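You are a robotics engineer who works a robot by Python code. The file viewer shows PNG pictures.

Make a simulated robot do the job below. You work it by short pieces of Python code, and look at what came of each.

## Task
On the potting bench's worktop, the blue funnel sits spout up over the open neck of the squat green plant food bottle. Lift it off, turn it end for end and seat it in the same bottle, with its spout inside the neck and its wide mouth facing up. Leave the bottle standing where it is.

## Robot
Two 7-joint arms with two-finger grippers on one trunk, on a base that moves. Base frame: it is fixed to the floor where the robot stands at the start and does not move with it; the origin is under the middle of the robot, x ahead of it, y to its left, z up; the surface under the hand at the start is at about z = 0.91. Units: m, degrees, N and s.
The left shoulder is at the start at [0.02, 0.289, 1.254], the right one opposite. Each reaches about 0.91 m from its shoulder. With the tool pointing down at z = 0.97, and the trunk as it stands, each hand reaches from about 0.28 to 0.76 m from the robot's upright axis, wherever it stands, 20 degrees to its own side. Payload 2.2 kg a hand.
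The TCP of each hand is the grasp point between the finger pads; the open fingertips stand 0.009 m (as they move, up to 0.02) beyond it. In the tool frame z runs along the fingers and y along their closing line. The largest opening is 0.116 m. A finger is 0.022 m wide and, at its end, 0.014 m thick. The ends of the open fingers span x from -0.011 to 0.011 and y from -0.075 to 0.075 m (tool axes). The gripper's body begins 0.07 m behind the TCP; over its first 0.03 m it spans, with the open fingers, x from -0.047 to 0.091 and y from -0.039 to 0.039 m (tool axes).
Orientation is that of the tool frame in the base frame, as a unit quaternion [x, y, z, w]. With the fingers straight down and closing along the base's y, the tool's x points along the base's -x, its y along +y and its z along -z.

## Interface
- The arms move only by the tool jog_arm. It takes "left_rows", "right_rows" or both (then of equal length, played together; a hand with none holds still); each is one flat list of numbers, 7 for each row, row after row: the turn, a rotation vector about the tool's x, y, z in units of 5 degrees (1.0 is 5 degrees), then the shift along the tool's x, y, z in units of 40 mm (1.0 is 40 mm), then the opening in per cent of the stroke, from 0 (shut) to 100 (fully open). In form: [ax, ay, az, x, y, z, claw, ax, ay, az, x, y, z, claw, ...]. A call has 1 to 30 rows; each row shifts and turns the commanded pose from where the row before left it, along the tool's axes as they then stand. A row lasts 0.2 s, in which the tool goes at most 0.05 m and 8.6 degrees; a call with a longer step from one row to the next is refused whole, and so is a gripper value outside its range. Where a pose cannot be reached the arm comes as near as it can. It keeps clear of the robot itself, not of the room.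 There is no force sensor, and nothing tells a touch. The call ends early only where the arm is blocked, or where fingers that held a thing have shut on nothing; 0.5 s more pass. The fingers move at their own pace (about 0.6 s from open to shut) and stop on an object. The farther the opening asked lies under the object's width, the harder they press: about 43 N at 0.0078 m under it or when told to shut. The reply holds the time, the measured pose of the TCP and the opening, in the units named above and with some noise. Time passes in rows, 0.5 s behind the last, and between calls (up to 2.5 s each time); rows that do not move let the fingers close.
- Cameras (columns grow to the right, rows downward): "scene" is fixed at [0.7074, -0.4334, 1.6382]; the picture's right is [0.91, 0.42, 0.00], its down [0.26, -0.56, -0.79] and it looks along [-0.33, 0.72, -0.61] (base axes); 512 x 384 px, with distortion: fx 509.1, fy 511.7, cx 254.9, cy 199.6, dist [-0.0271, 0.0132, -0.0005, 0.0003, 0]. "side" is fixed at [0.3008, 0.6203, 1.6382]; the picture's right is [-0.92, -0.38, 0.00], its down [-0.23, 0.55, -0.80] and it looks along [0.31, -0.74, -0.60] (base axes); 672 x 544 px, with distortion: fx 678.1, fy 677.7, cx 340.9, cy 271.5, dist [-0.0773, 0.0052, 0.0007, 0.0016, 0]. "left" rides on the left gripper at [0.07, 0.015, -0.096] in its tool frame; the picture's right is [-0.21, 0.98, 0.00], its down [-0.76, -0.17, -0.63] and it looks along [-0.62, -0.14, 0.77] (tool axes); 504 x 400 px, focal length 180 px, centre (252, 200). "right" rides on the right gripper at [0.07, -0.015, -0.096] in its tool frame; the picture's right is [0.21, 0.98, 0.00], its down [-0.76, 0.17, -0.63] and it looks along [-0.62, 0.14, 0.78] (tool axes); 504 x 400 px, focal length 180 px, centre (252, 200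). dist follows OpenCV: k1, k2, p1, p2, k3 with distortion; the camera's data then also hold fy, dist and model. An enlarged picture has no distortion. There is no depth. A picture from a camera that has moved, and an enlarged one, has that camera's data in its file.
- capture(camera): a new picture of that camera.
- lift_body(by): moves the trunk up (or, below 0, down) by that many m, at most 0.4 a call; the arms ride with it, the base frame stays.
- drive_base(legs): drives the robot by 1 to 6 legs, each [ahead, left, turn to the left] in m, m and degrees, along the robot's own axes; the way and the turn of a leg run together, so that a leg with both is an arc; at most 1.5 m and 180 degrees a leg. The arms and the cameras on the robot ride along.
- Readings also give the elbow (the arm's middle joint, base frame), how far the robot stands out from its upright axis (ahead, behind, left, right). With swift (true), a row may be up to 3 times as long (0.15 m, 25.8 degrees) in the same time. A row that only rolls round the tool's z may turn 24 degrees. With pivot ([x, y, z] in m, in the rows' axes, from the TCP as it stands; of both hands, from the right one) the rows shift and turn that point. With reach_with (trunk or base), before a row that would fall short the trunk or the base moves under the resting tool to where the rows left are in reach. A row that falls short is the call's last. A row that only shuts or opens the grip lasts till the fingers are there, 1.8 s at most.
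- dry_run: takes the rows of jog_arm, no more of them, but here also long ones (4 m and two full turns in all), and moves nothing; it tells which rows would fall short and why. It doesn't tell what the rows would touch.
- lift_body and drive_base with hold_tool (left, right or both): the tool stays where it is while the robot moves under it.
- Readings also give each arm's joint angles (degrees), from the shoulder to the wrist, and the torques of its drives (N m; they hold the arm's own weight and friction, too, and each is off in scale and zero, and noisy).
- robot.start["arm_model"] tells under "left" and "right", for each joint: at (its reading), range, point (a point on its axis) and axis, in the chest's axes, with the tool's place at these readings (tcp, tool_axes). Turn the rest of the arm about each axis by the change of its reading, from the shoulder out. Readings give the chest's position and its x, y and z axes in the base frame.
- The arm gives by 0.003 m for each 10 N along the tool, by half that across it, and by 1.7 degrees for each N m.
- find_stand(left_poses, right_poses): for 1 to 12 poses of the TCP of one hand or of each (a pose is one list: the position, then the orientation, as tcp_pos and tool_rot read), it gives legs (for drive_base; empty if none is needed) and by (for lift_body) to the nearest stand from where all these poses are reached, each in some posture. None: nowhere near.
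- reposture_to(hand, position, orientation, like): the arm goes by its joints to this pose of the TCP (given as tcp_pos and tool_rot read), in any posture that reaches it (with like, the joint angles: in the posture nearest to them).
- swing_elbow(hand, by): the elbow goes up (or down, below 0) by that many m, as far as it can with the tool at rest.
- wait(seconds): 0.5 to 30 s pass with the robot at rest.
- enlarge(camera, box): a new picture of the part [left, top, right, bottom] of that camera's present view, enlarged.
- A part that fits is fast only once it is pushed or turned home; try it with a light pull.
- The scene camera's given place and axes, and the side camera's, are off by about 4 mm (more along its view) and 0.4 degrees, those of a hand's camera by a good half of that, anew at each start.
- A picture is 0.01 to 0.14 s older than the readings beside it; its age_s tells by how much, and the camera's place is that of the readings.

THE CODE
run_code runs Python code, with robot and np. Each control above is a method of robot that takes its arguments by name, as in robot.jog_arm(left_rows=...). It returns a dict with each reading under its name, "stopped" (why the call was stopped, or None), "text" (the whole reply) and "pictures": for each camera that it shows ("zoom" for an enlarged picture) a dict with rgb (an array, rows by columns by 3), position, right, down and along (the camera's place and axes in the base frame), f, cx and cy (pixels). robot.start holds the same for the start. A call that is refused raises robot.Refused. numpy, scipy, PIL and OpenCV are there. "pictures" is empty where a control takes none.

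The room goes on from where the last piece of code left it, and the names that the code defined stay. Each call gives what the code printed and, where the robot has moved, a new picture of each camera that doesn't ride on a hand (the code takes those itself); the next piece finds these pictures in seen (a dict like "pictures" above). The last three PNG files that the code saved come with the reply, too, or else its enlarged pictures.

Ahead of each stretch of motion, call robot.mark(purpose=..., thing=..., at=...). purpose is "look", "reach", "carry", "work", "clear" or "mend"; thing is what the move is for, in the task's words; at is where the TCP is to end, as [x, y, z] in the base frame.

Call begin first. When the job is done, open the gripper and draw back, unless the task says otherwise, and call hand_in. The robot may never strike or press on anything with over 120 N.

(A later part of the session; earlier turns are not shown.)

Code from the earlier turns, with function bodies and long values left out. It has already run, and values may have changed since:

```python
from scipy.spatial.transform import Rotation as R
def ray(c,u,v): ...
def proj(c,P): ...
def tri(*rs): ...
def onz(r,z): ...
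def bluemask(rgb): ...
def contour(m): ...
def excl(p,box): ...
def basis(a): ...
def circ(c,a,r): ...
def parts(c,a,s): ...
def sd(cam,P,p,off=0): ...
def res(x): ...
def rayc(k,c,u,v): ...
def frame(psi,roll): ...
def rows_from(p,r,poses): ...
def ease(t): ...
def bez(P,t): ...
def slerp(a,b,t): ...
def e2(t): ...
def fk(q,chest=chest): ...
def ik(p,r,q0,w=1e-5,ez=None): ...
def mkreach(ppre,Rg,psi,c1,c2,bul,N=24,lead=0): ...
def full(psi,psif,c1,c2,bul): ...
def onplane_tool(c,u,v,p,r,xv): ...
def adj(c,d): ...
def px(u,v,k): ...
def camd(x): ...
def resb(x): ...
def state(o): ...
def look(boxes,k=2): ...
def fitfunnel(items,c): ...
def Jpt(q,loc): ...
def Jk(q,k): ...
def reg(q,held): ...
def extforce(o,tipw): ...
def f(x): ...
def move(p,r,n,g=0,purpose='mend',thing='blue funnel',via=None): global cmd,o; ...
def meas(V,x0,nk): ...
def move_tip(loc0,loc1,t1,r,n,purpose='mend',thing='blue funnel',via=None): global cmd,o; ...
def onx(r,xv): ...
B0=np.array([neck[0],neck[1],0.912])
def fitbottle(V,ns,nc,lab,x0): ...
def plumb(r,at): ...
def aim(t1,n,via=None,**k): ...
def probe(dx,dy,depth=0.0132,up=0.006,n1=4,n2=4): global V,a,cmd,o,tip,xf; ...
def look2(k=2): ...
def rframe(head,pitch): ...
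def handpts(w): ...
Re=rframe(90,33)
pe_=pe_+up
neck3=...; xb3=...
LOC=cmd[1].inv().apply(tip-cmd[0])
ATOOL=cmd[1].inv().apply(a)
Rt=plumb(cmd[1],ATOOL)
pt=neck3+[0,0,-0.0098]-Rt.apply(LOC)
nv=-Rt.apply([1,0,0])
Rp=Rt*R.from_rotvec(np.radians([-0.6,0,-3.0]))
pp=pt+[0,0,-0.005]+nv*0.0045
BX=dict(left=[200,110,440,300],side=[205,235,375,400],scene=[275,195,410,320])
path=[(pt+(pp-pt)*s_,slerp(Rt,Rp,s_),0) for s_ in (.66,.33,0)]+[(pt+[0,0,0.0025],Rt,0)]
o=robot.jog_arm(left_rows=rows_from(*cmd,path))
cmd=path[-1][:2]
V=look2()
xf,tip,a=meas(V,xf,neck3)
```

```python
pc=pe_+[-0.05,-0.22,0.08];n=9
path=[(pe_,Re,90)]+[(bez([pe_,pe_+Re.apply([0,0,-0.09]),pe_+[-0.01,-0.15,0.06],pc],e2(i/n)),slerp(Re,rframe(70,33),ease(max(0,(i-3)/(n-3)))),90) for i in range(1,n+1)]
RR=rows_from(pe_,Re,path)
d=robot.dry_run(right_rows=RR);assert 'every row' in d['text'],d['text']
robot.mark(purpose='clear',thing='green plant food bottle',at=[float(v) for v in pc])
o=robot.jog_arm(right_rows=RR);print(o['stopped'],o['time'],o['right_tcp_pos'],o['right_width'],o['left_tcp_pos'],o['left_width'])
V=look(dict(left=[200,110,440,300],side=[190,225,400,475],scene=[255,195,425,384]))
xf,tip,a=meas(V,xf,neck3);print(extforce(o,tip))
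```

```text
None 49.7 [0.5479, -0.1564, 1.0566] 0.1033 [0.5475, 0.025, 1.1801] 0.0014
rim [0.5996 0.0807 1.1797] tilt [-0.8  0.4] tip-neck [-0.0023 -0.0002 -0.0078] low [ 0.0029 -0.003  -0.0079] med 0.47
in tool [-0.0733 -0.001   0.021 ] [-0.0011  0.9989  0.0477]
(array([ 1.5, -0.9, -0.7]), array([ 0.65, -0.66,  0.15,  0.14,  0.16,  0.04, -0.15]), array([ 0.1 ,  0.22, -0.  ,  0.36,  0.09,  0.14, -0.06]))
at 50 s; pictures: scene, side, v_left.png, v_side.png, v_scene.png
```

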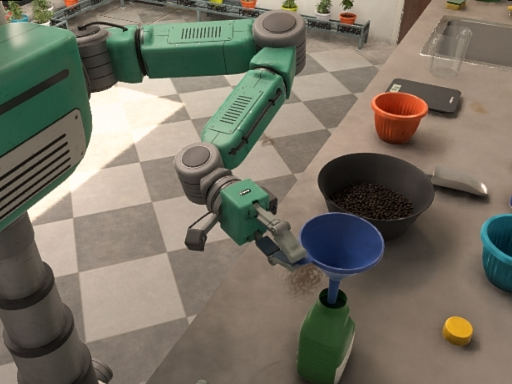

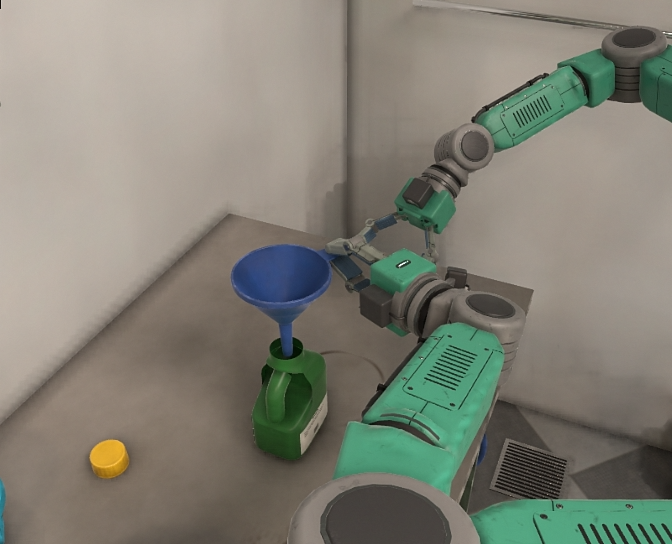

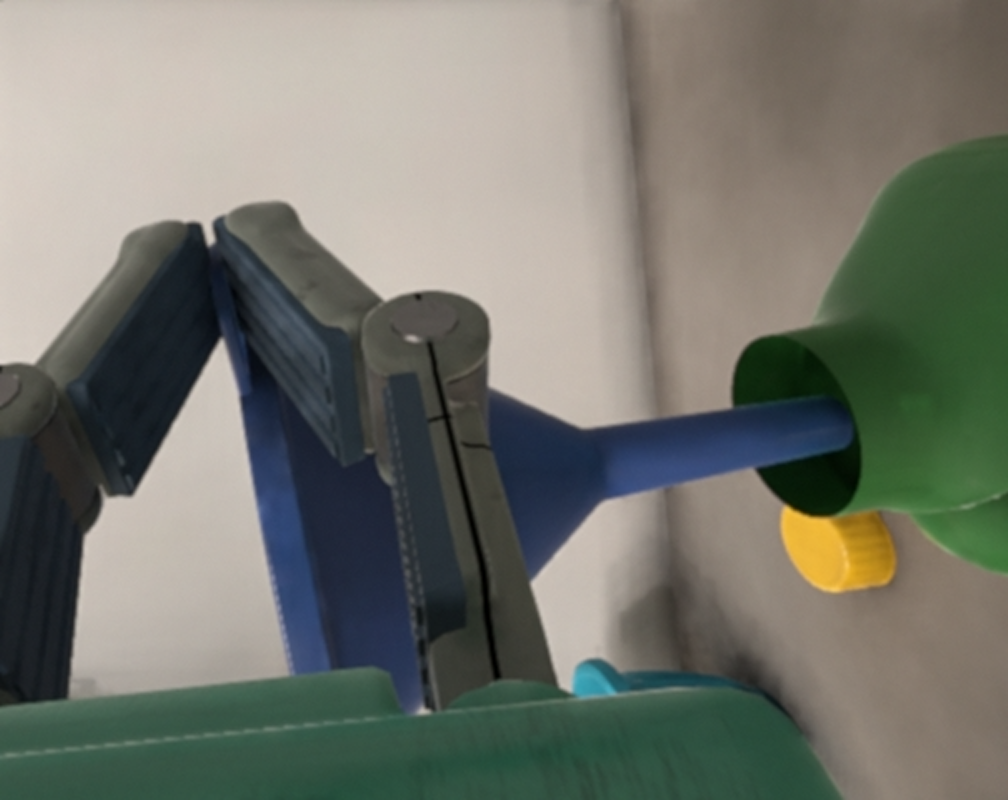

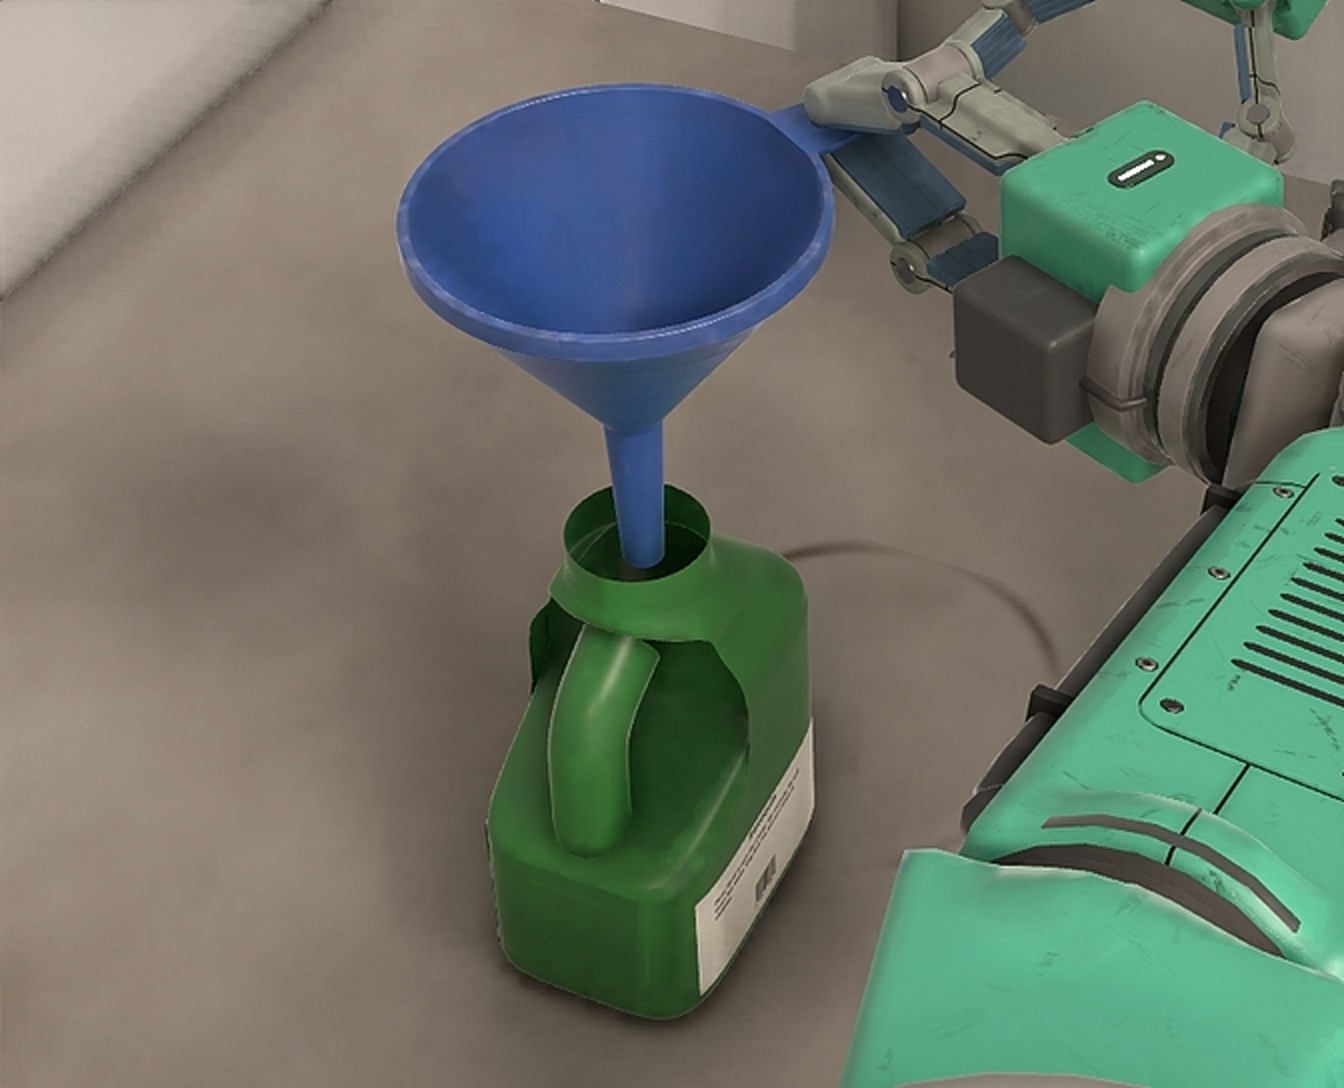

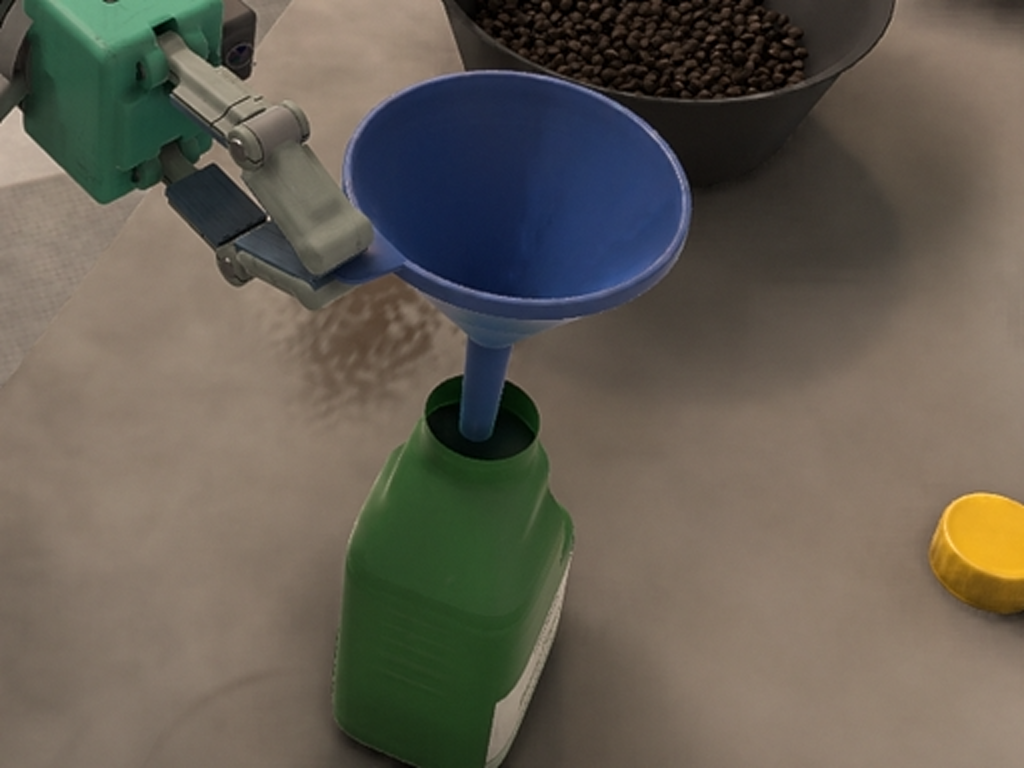

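```python
neck3,xb3=fitbottle(V,[(564,536),(580,502),(610,486),(675,487),(711,527),(692,564),(638,580),(585,568)],[(425,410),(438,385),(518,387),(540,421),(525,450),(487,460),(442,443)],[(695,905),(700,995),(813,716),(814,810)],xb3)
neck3[2]=1.063
aim(neck3+[-0.0005,0,-0.0098],3,purpose='carry')
V=look2()
xf,tip,a=meas(V,xf,neck3);print(extforce(o,tip))
```

```text
base-orig [ 0.0015 -0.0009  0.0001] rot [ 0.1  0.2 -0.4] neck [0.5997 0.0808 1.0631] res 1.2
None 50.9 cmd [0.5478 0.0273 1.1785] is [0.5475, 0.0263, 1.1778] [0.  0.1 0.2] 0.0014 [19.63, -1.05, 10.18, -0.29, -1.02, 0.38, -0.09]
rim [0.6002 0.0817 1.1777] tilt [0.1 0.2] tip-neck [ 0.0006  0.0012 -0.0098] low [-0.0023 -0.0038 -0.0098] med 0.46
in tool [-0.0733 -0.0008  0.0217] [-0.0019  0.9989  0.0458]
(array([ 0.2, -0.7,  0.2]), array([ 0.04, -1.07,  0.13, -0.4 ,  0.22, -0.  , -0.14]), array([-0.18,  0.32, -0.28, -0.07,  0.13,  0.11, -0.04]))
at 51 s; pictures: scene, side, both.png
```

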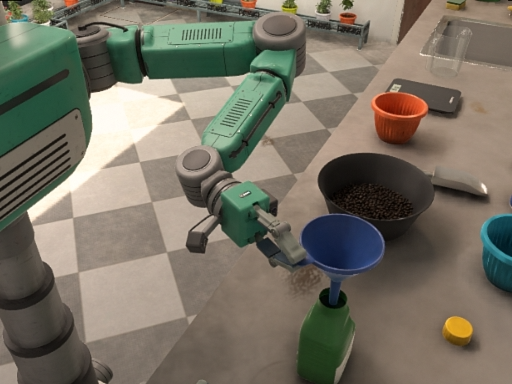

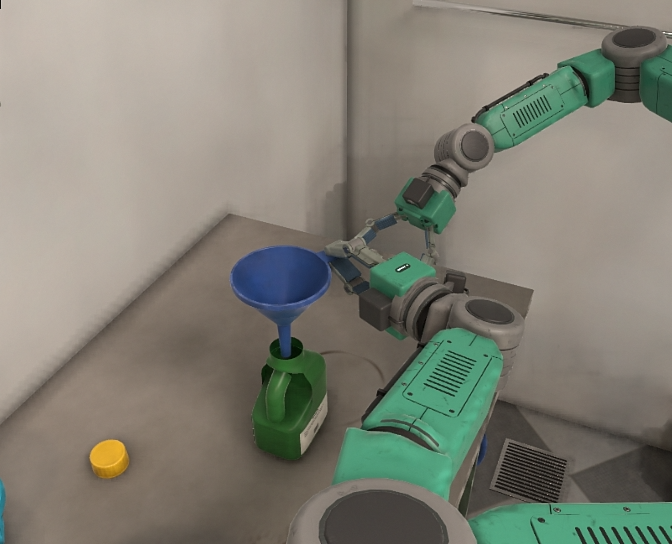

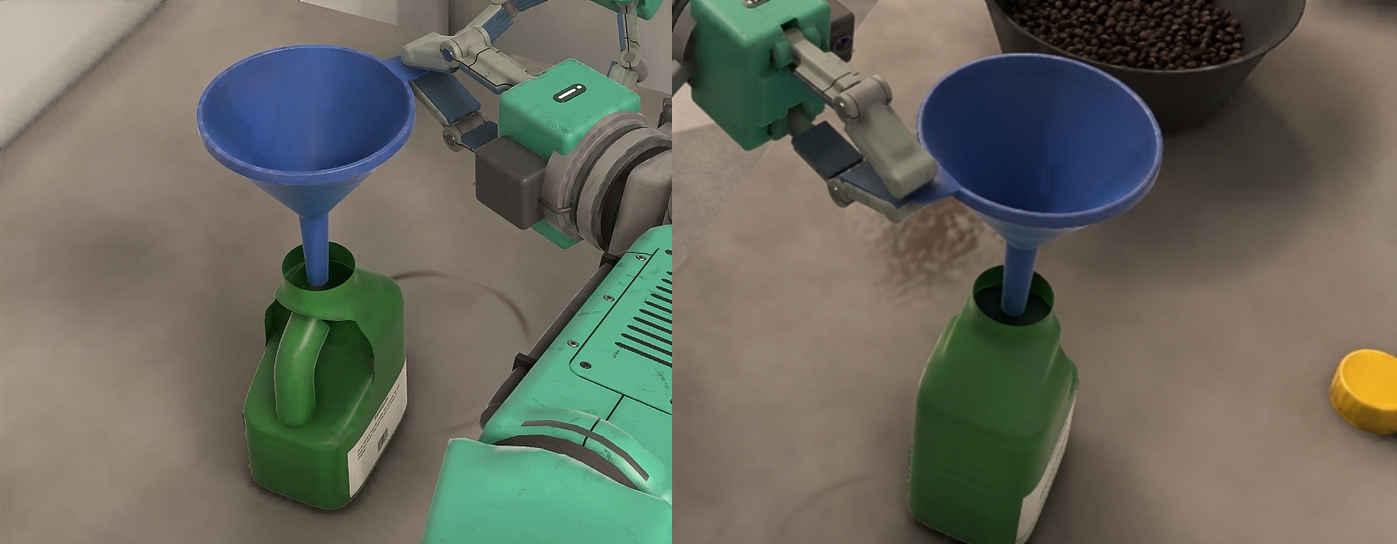

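```python
robot.mark(purpose='clear',thing='blue funnel',at=[float(v) for v in cmd[0]])
o=robot.jog_arm(left_rows=[0,0,0,0,0,0,12]);print(o['stopped'],o['time'],o['left_tcp_pos'],o['left_width'])
V=look(dict(left=[200,110,440,300],side=[190,225,400,475],scene=[255,195,425,384]))
xf,tip,a=meas(V,xf,neck3)
```

```text
None 52.4 [0.5468, 0.0281, 1.1779] 0.0126
rim [0.599  0.0813 1.1777] tilt [-0.1  0.1] tip-neck [-0.0009  0.0008 -0.0098] low [ 0.0023 -0.0041 -0.0098] med 0.49
in tool [-0.0711 -0.0007  0.0222] [0.0017 0.9989 0.046 ]
at 52 s; pictures: scene, side, v_left.png, v_side.png, v_scene.png
```

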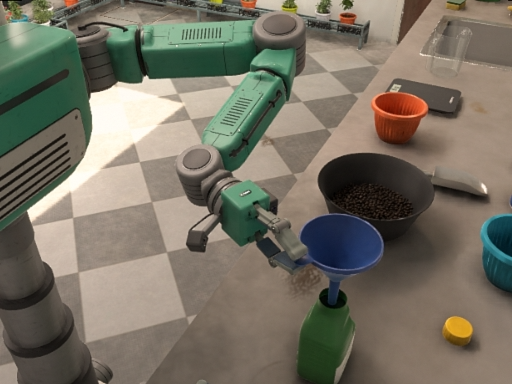

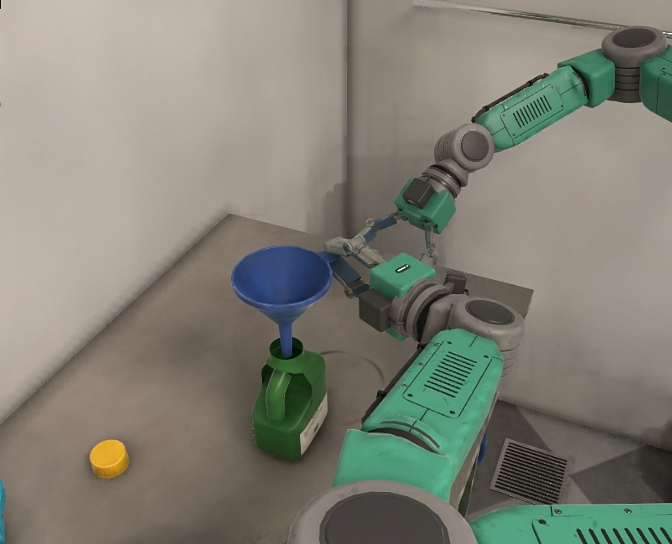

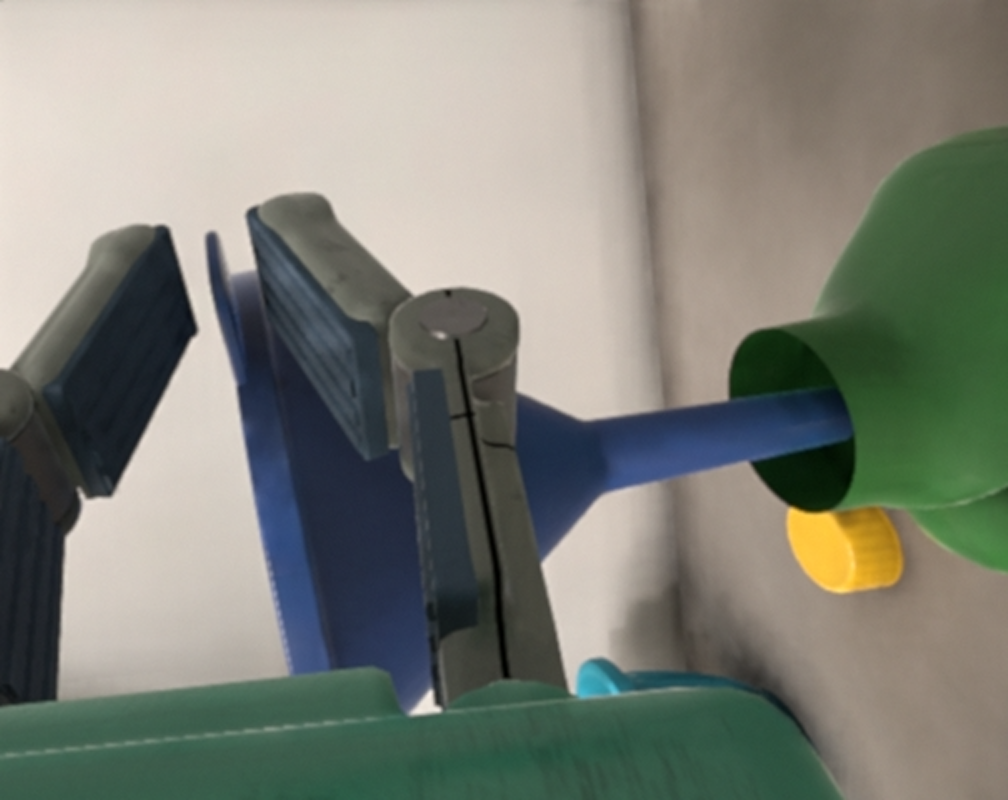

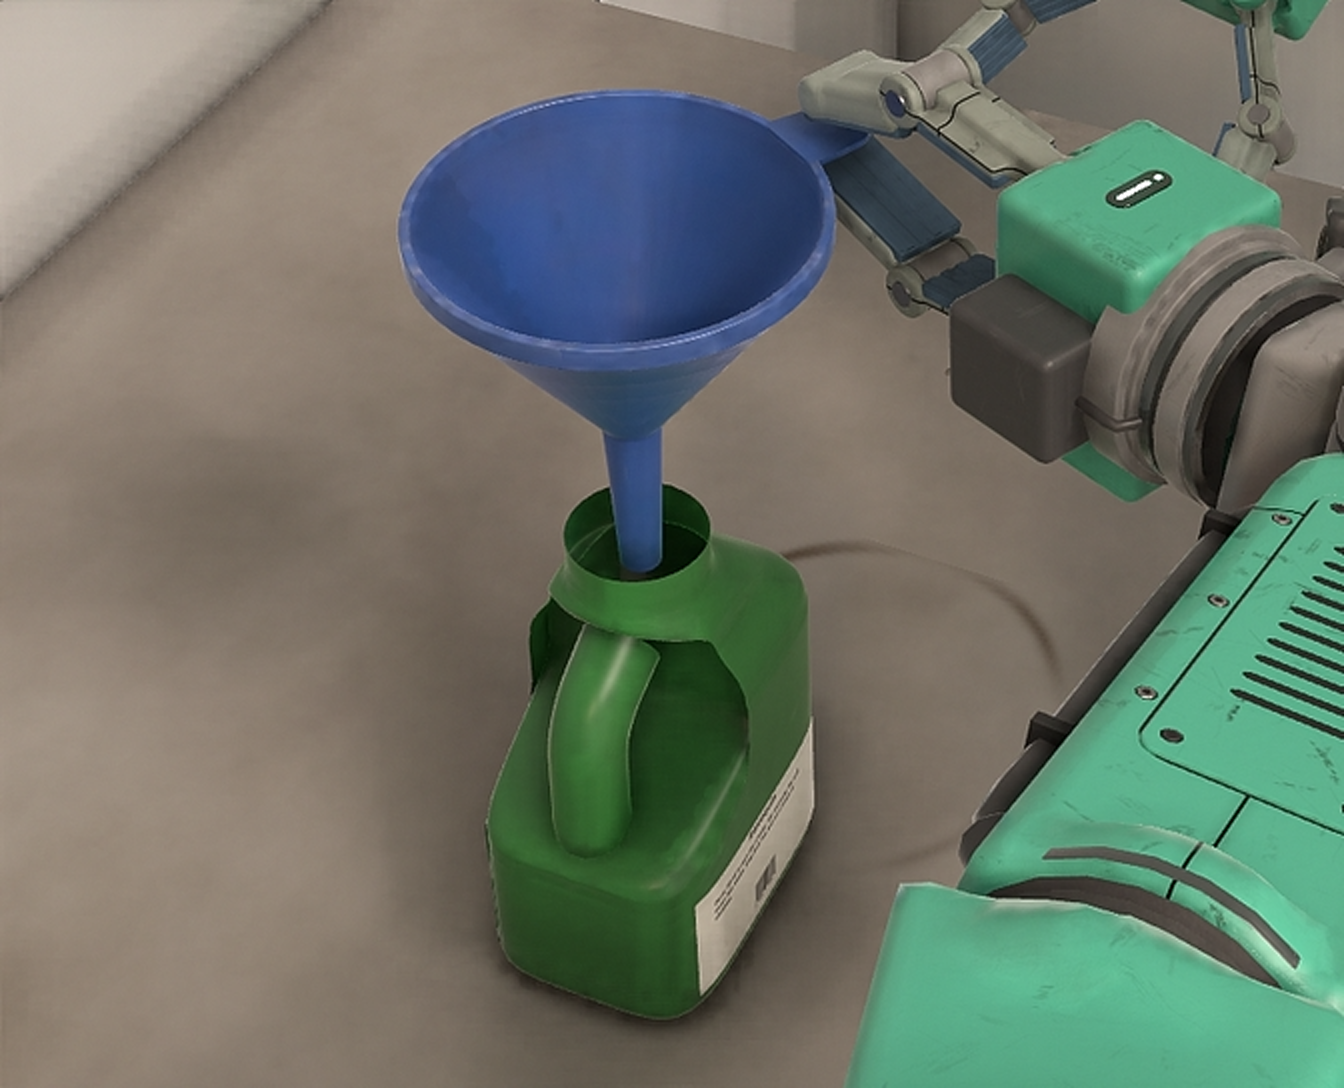

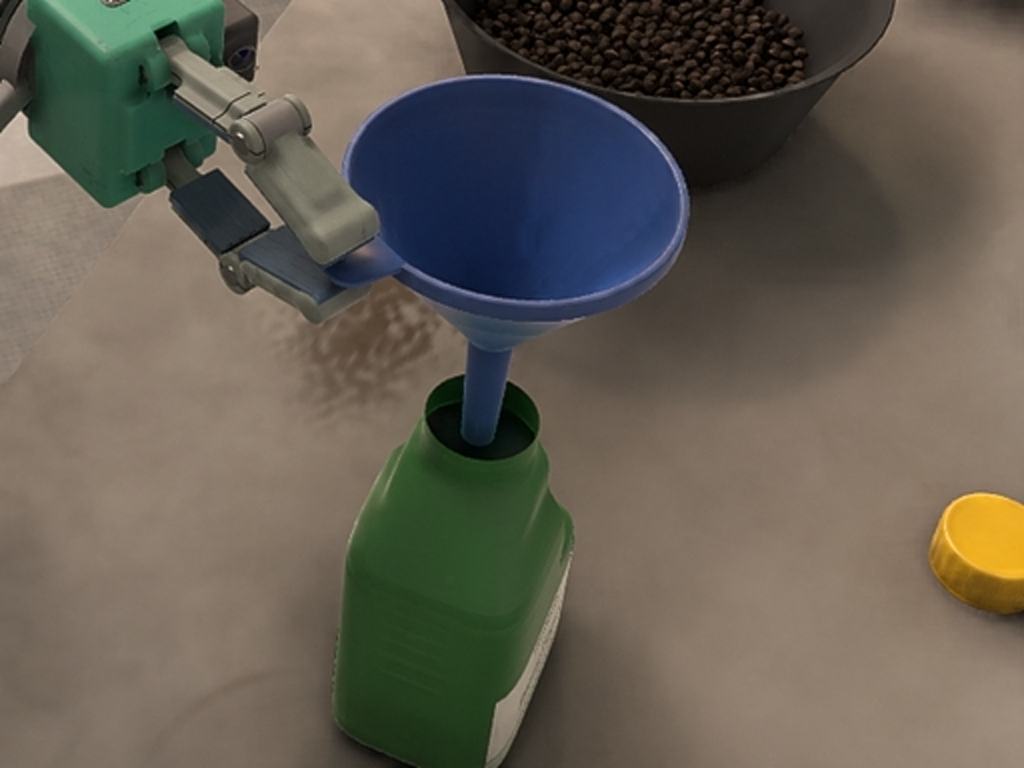

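```python
p,r=cmd;pz=p+r.apply([0.065,-0.02,-0.085]);n=9
path=[(p+r.apply([0.001,0,0]),r,30)]+[(bez([p+r.apply([0.001,0,0]),p+r.apply([0.035,0,-0.04]),pz],ease(i/n)),r,min(100,30+9*i)) for i in range(1,n+1)]
LR=rows_from(p,r,path)
d=robot.dry_run(left_rows=LR);assert 'every row' in d['text'],d['text']
robot.mark(purpose='clear',thing='blue funnel',at=[float(v) for v in pz])
o=robot.jog_arm(left_rows=LR);print(o['stopped'],o['time'],o['left_tcp_pos'],o['left_width'])
o=robot.wait(seconds=2)
V=look2()
xf,tip,a=meas(V,xf,neck3)
```

```text
None 55.3 [0.4416, 0.0093, 1.2022] 0.1142
rim [0.599  0.0812 1.1778] tilt [-0.1  0.2] tip-neck [-0.001   0.0008 -0.0098] low [ 0.0016 -0.0044 -0.0098] med 0.51
in tool [-0.136   0.0191  0.108 ] [-0.0012  0.9989  0.0477]
at 57 s; pictures: scene, side, both.png
```

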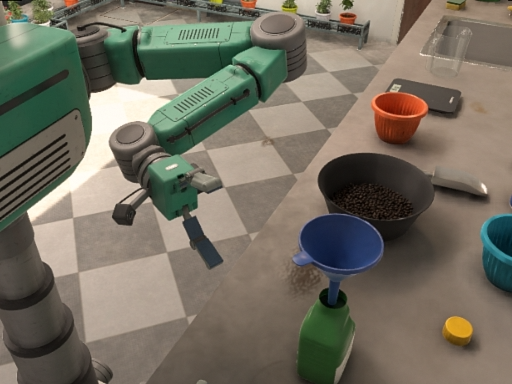

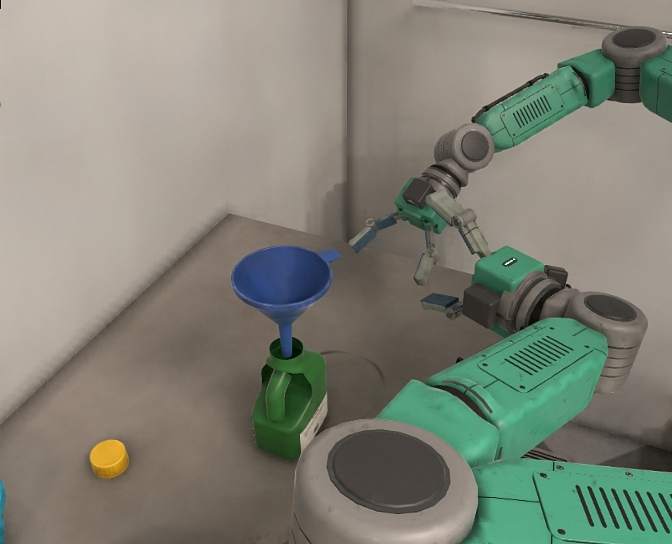

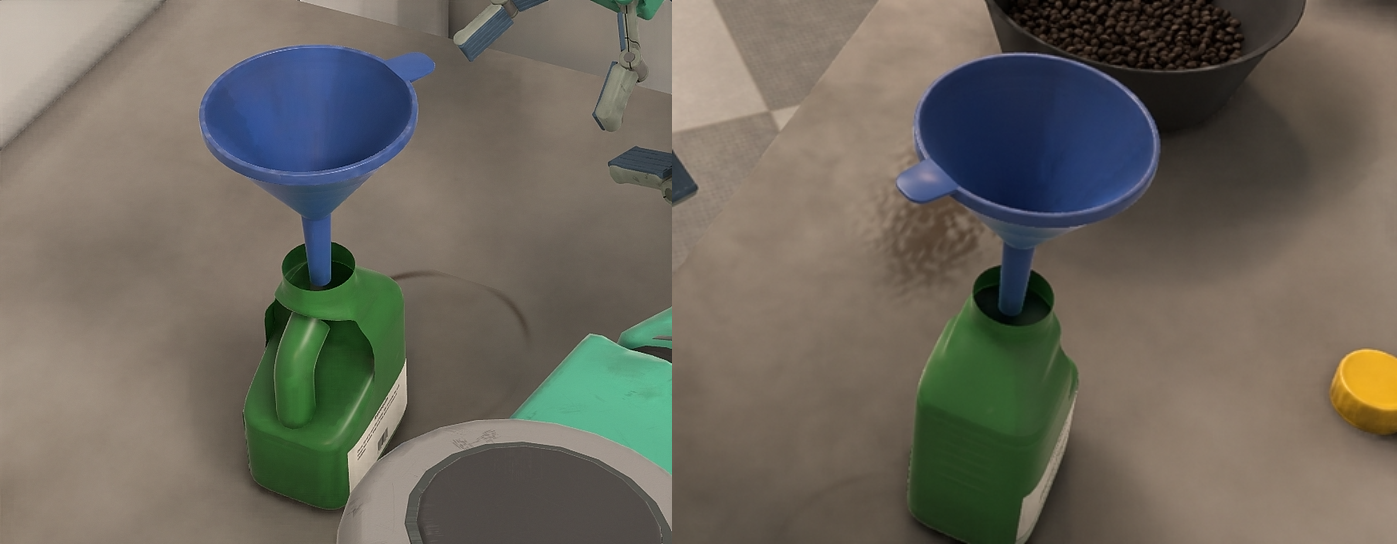

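Request:
hand_in()

```text
Handed in.
```

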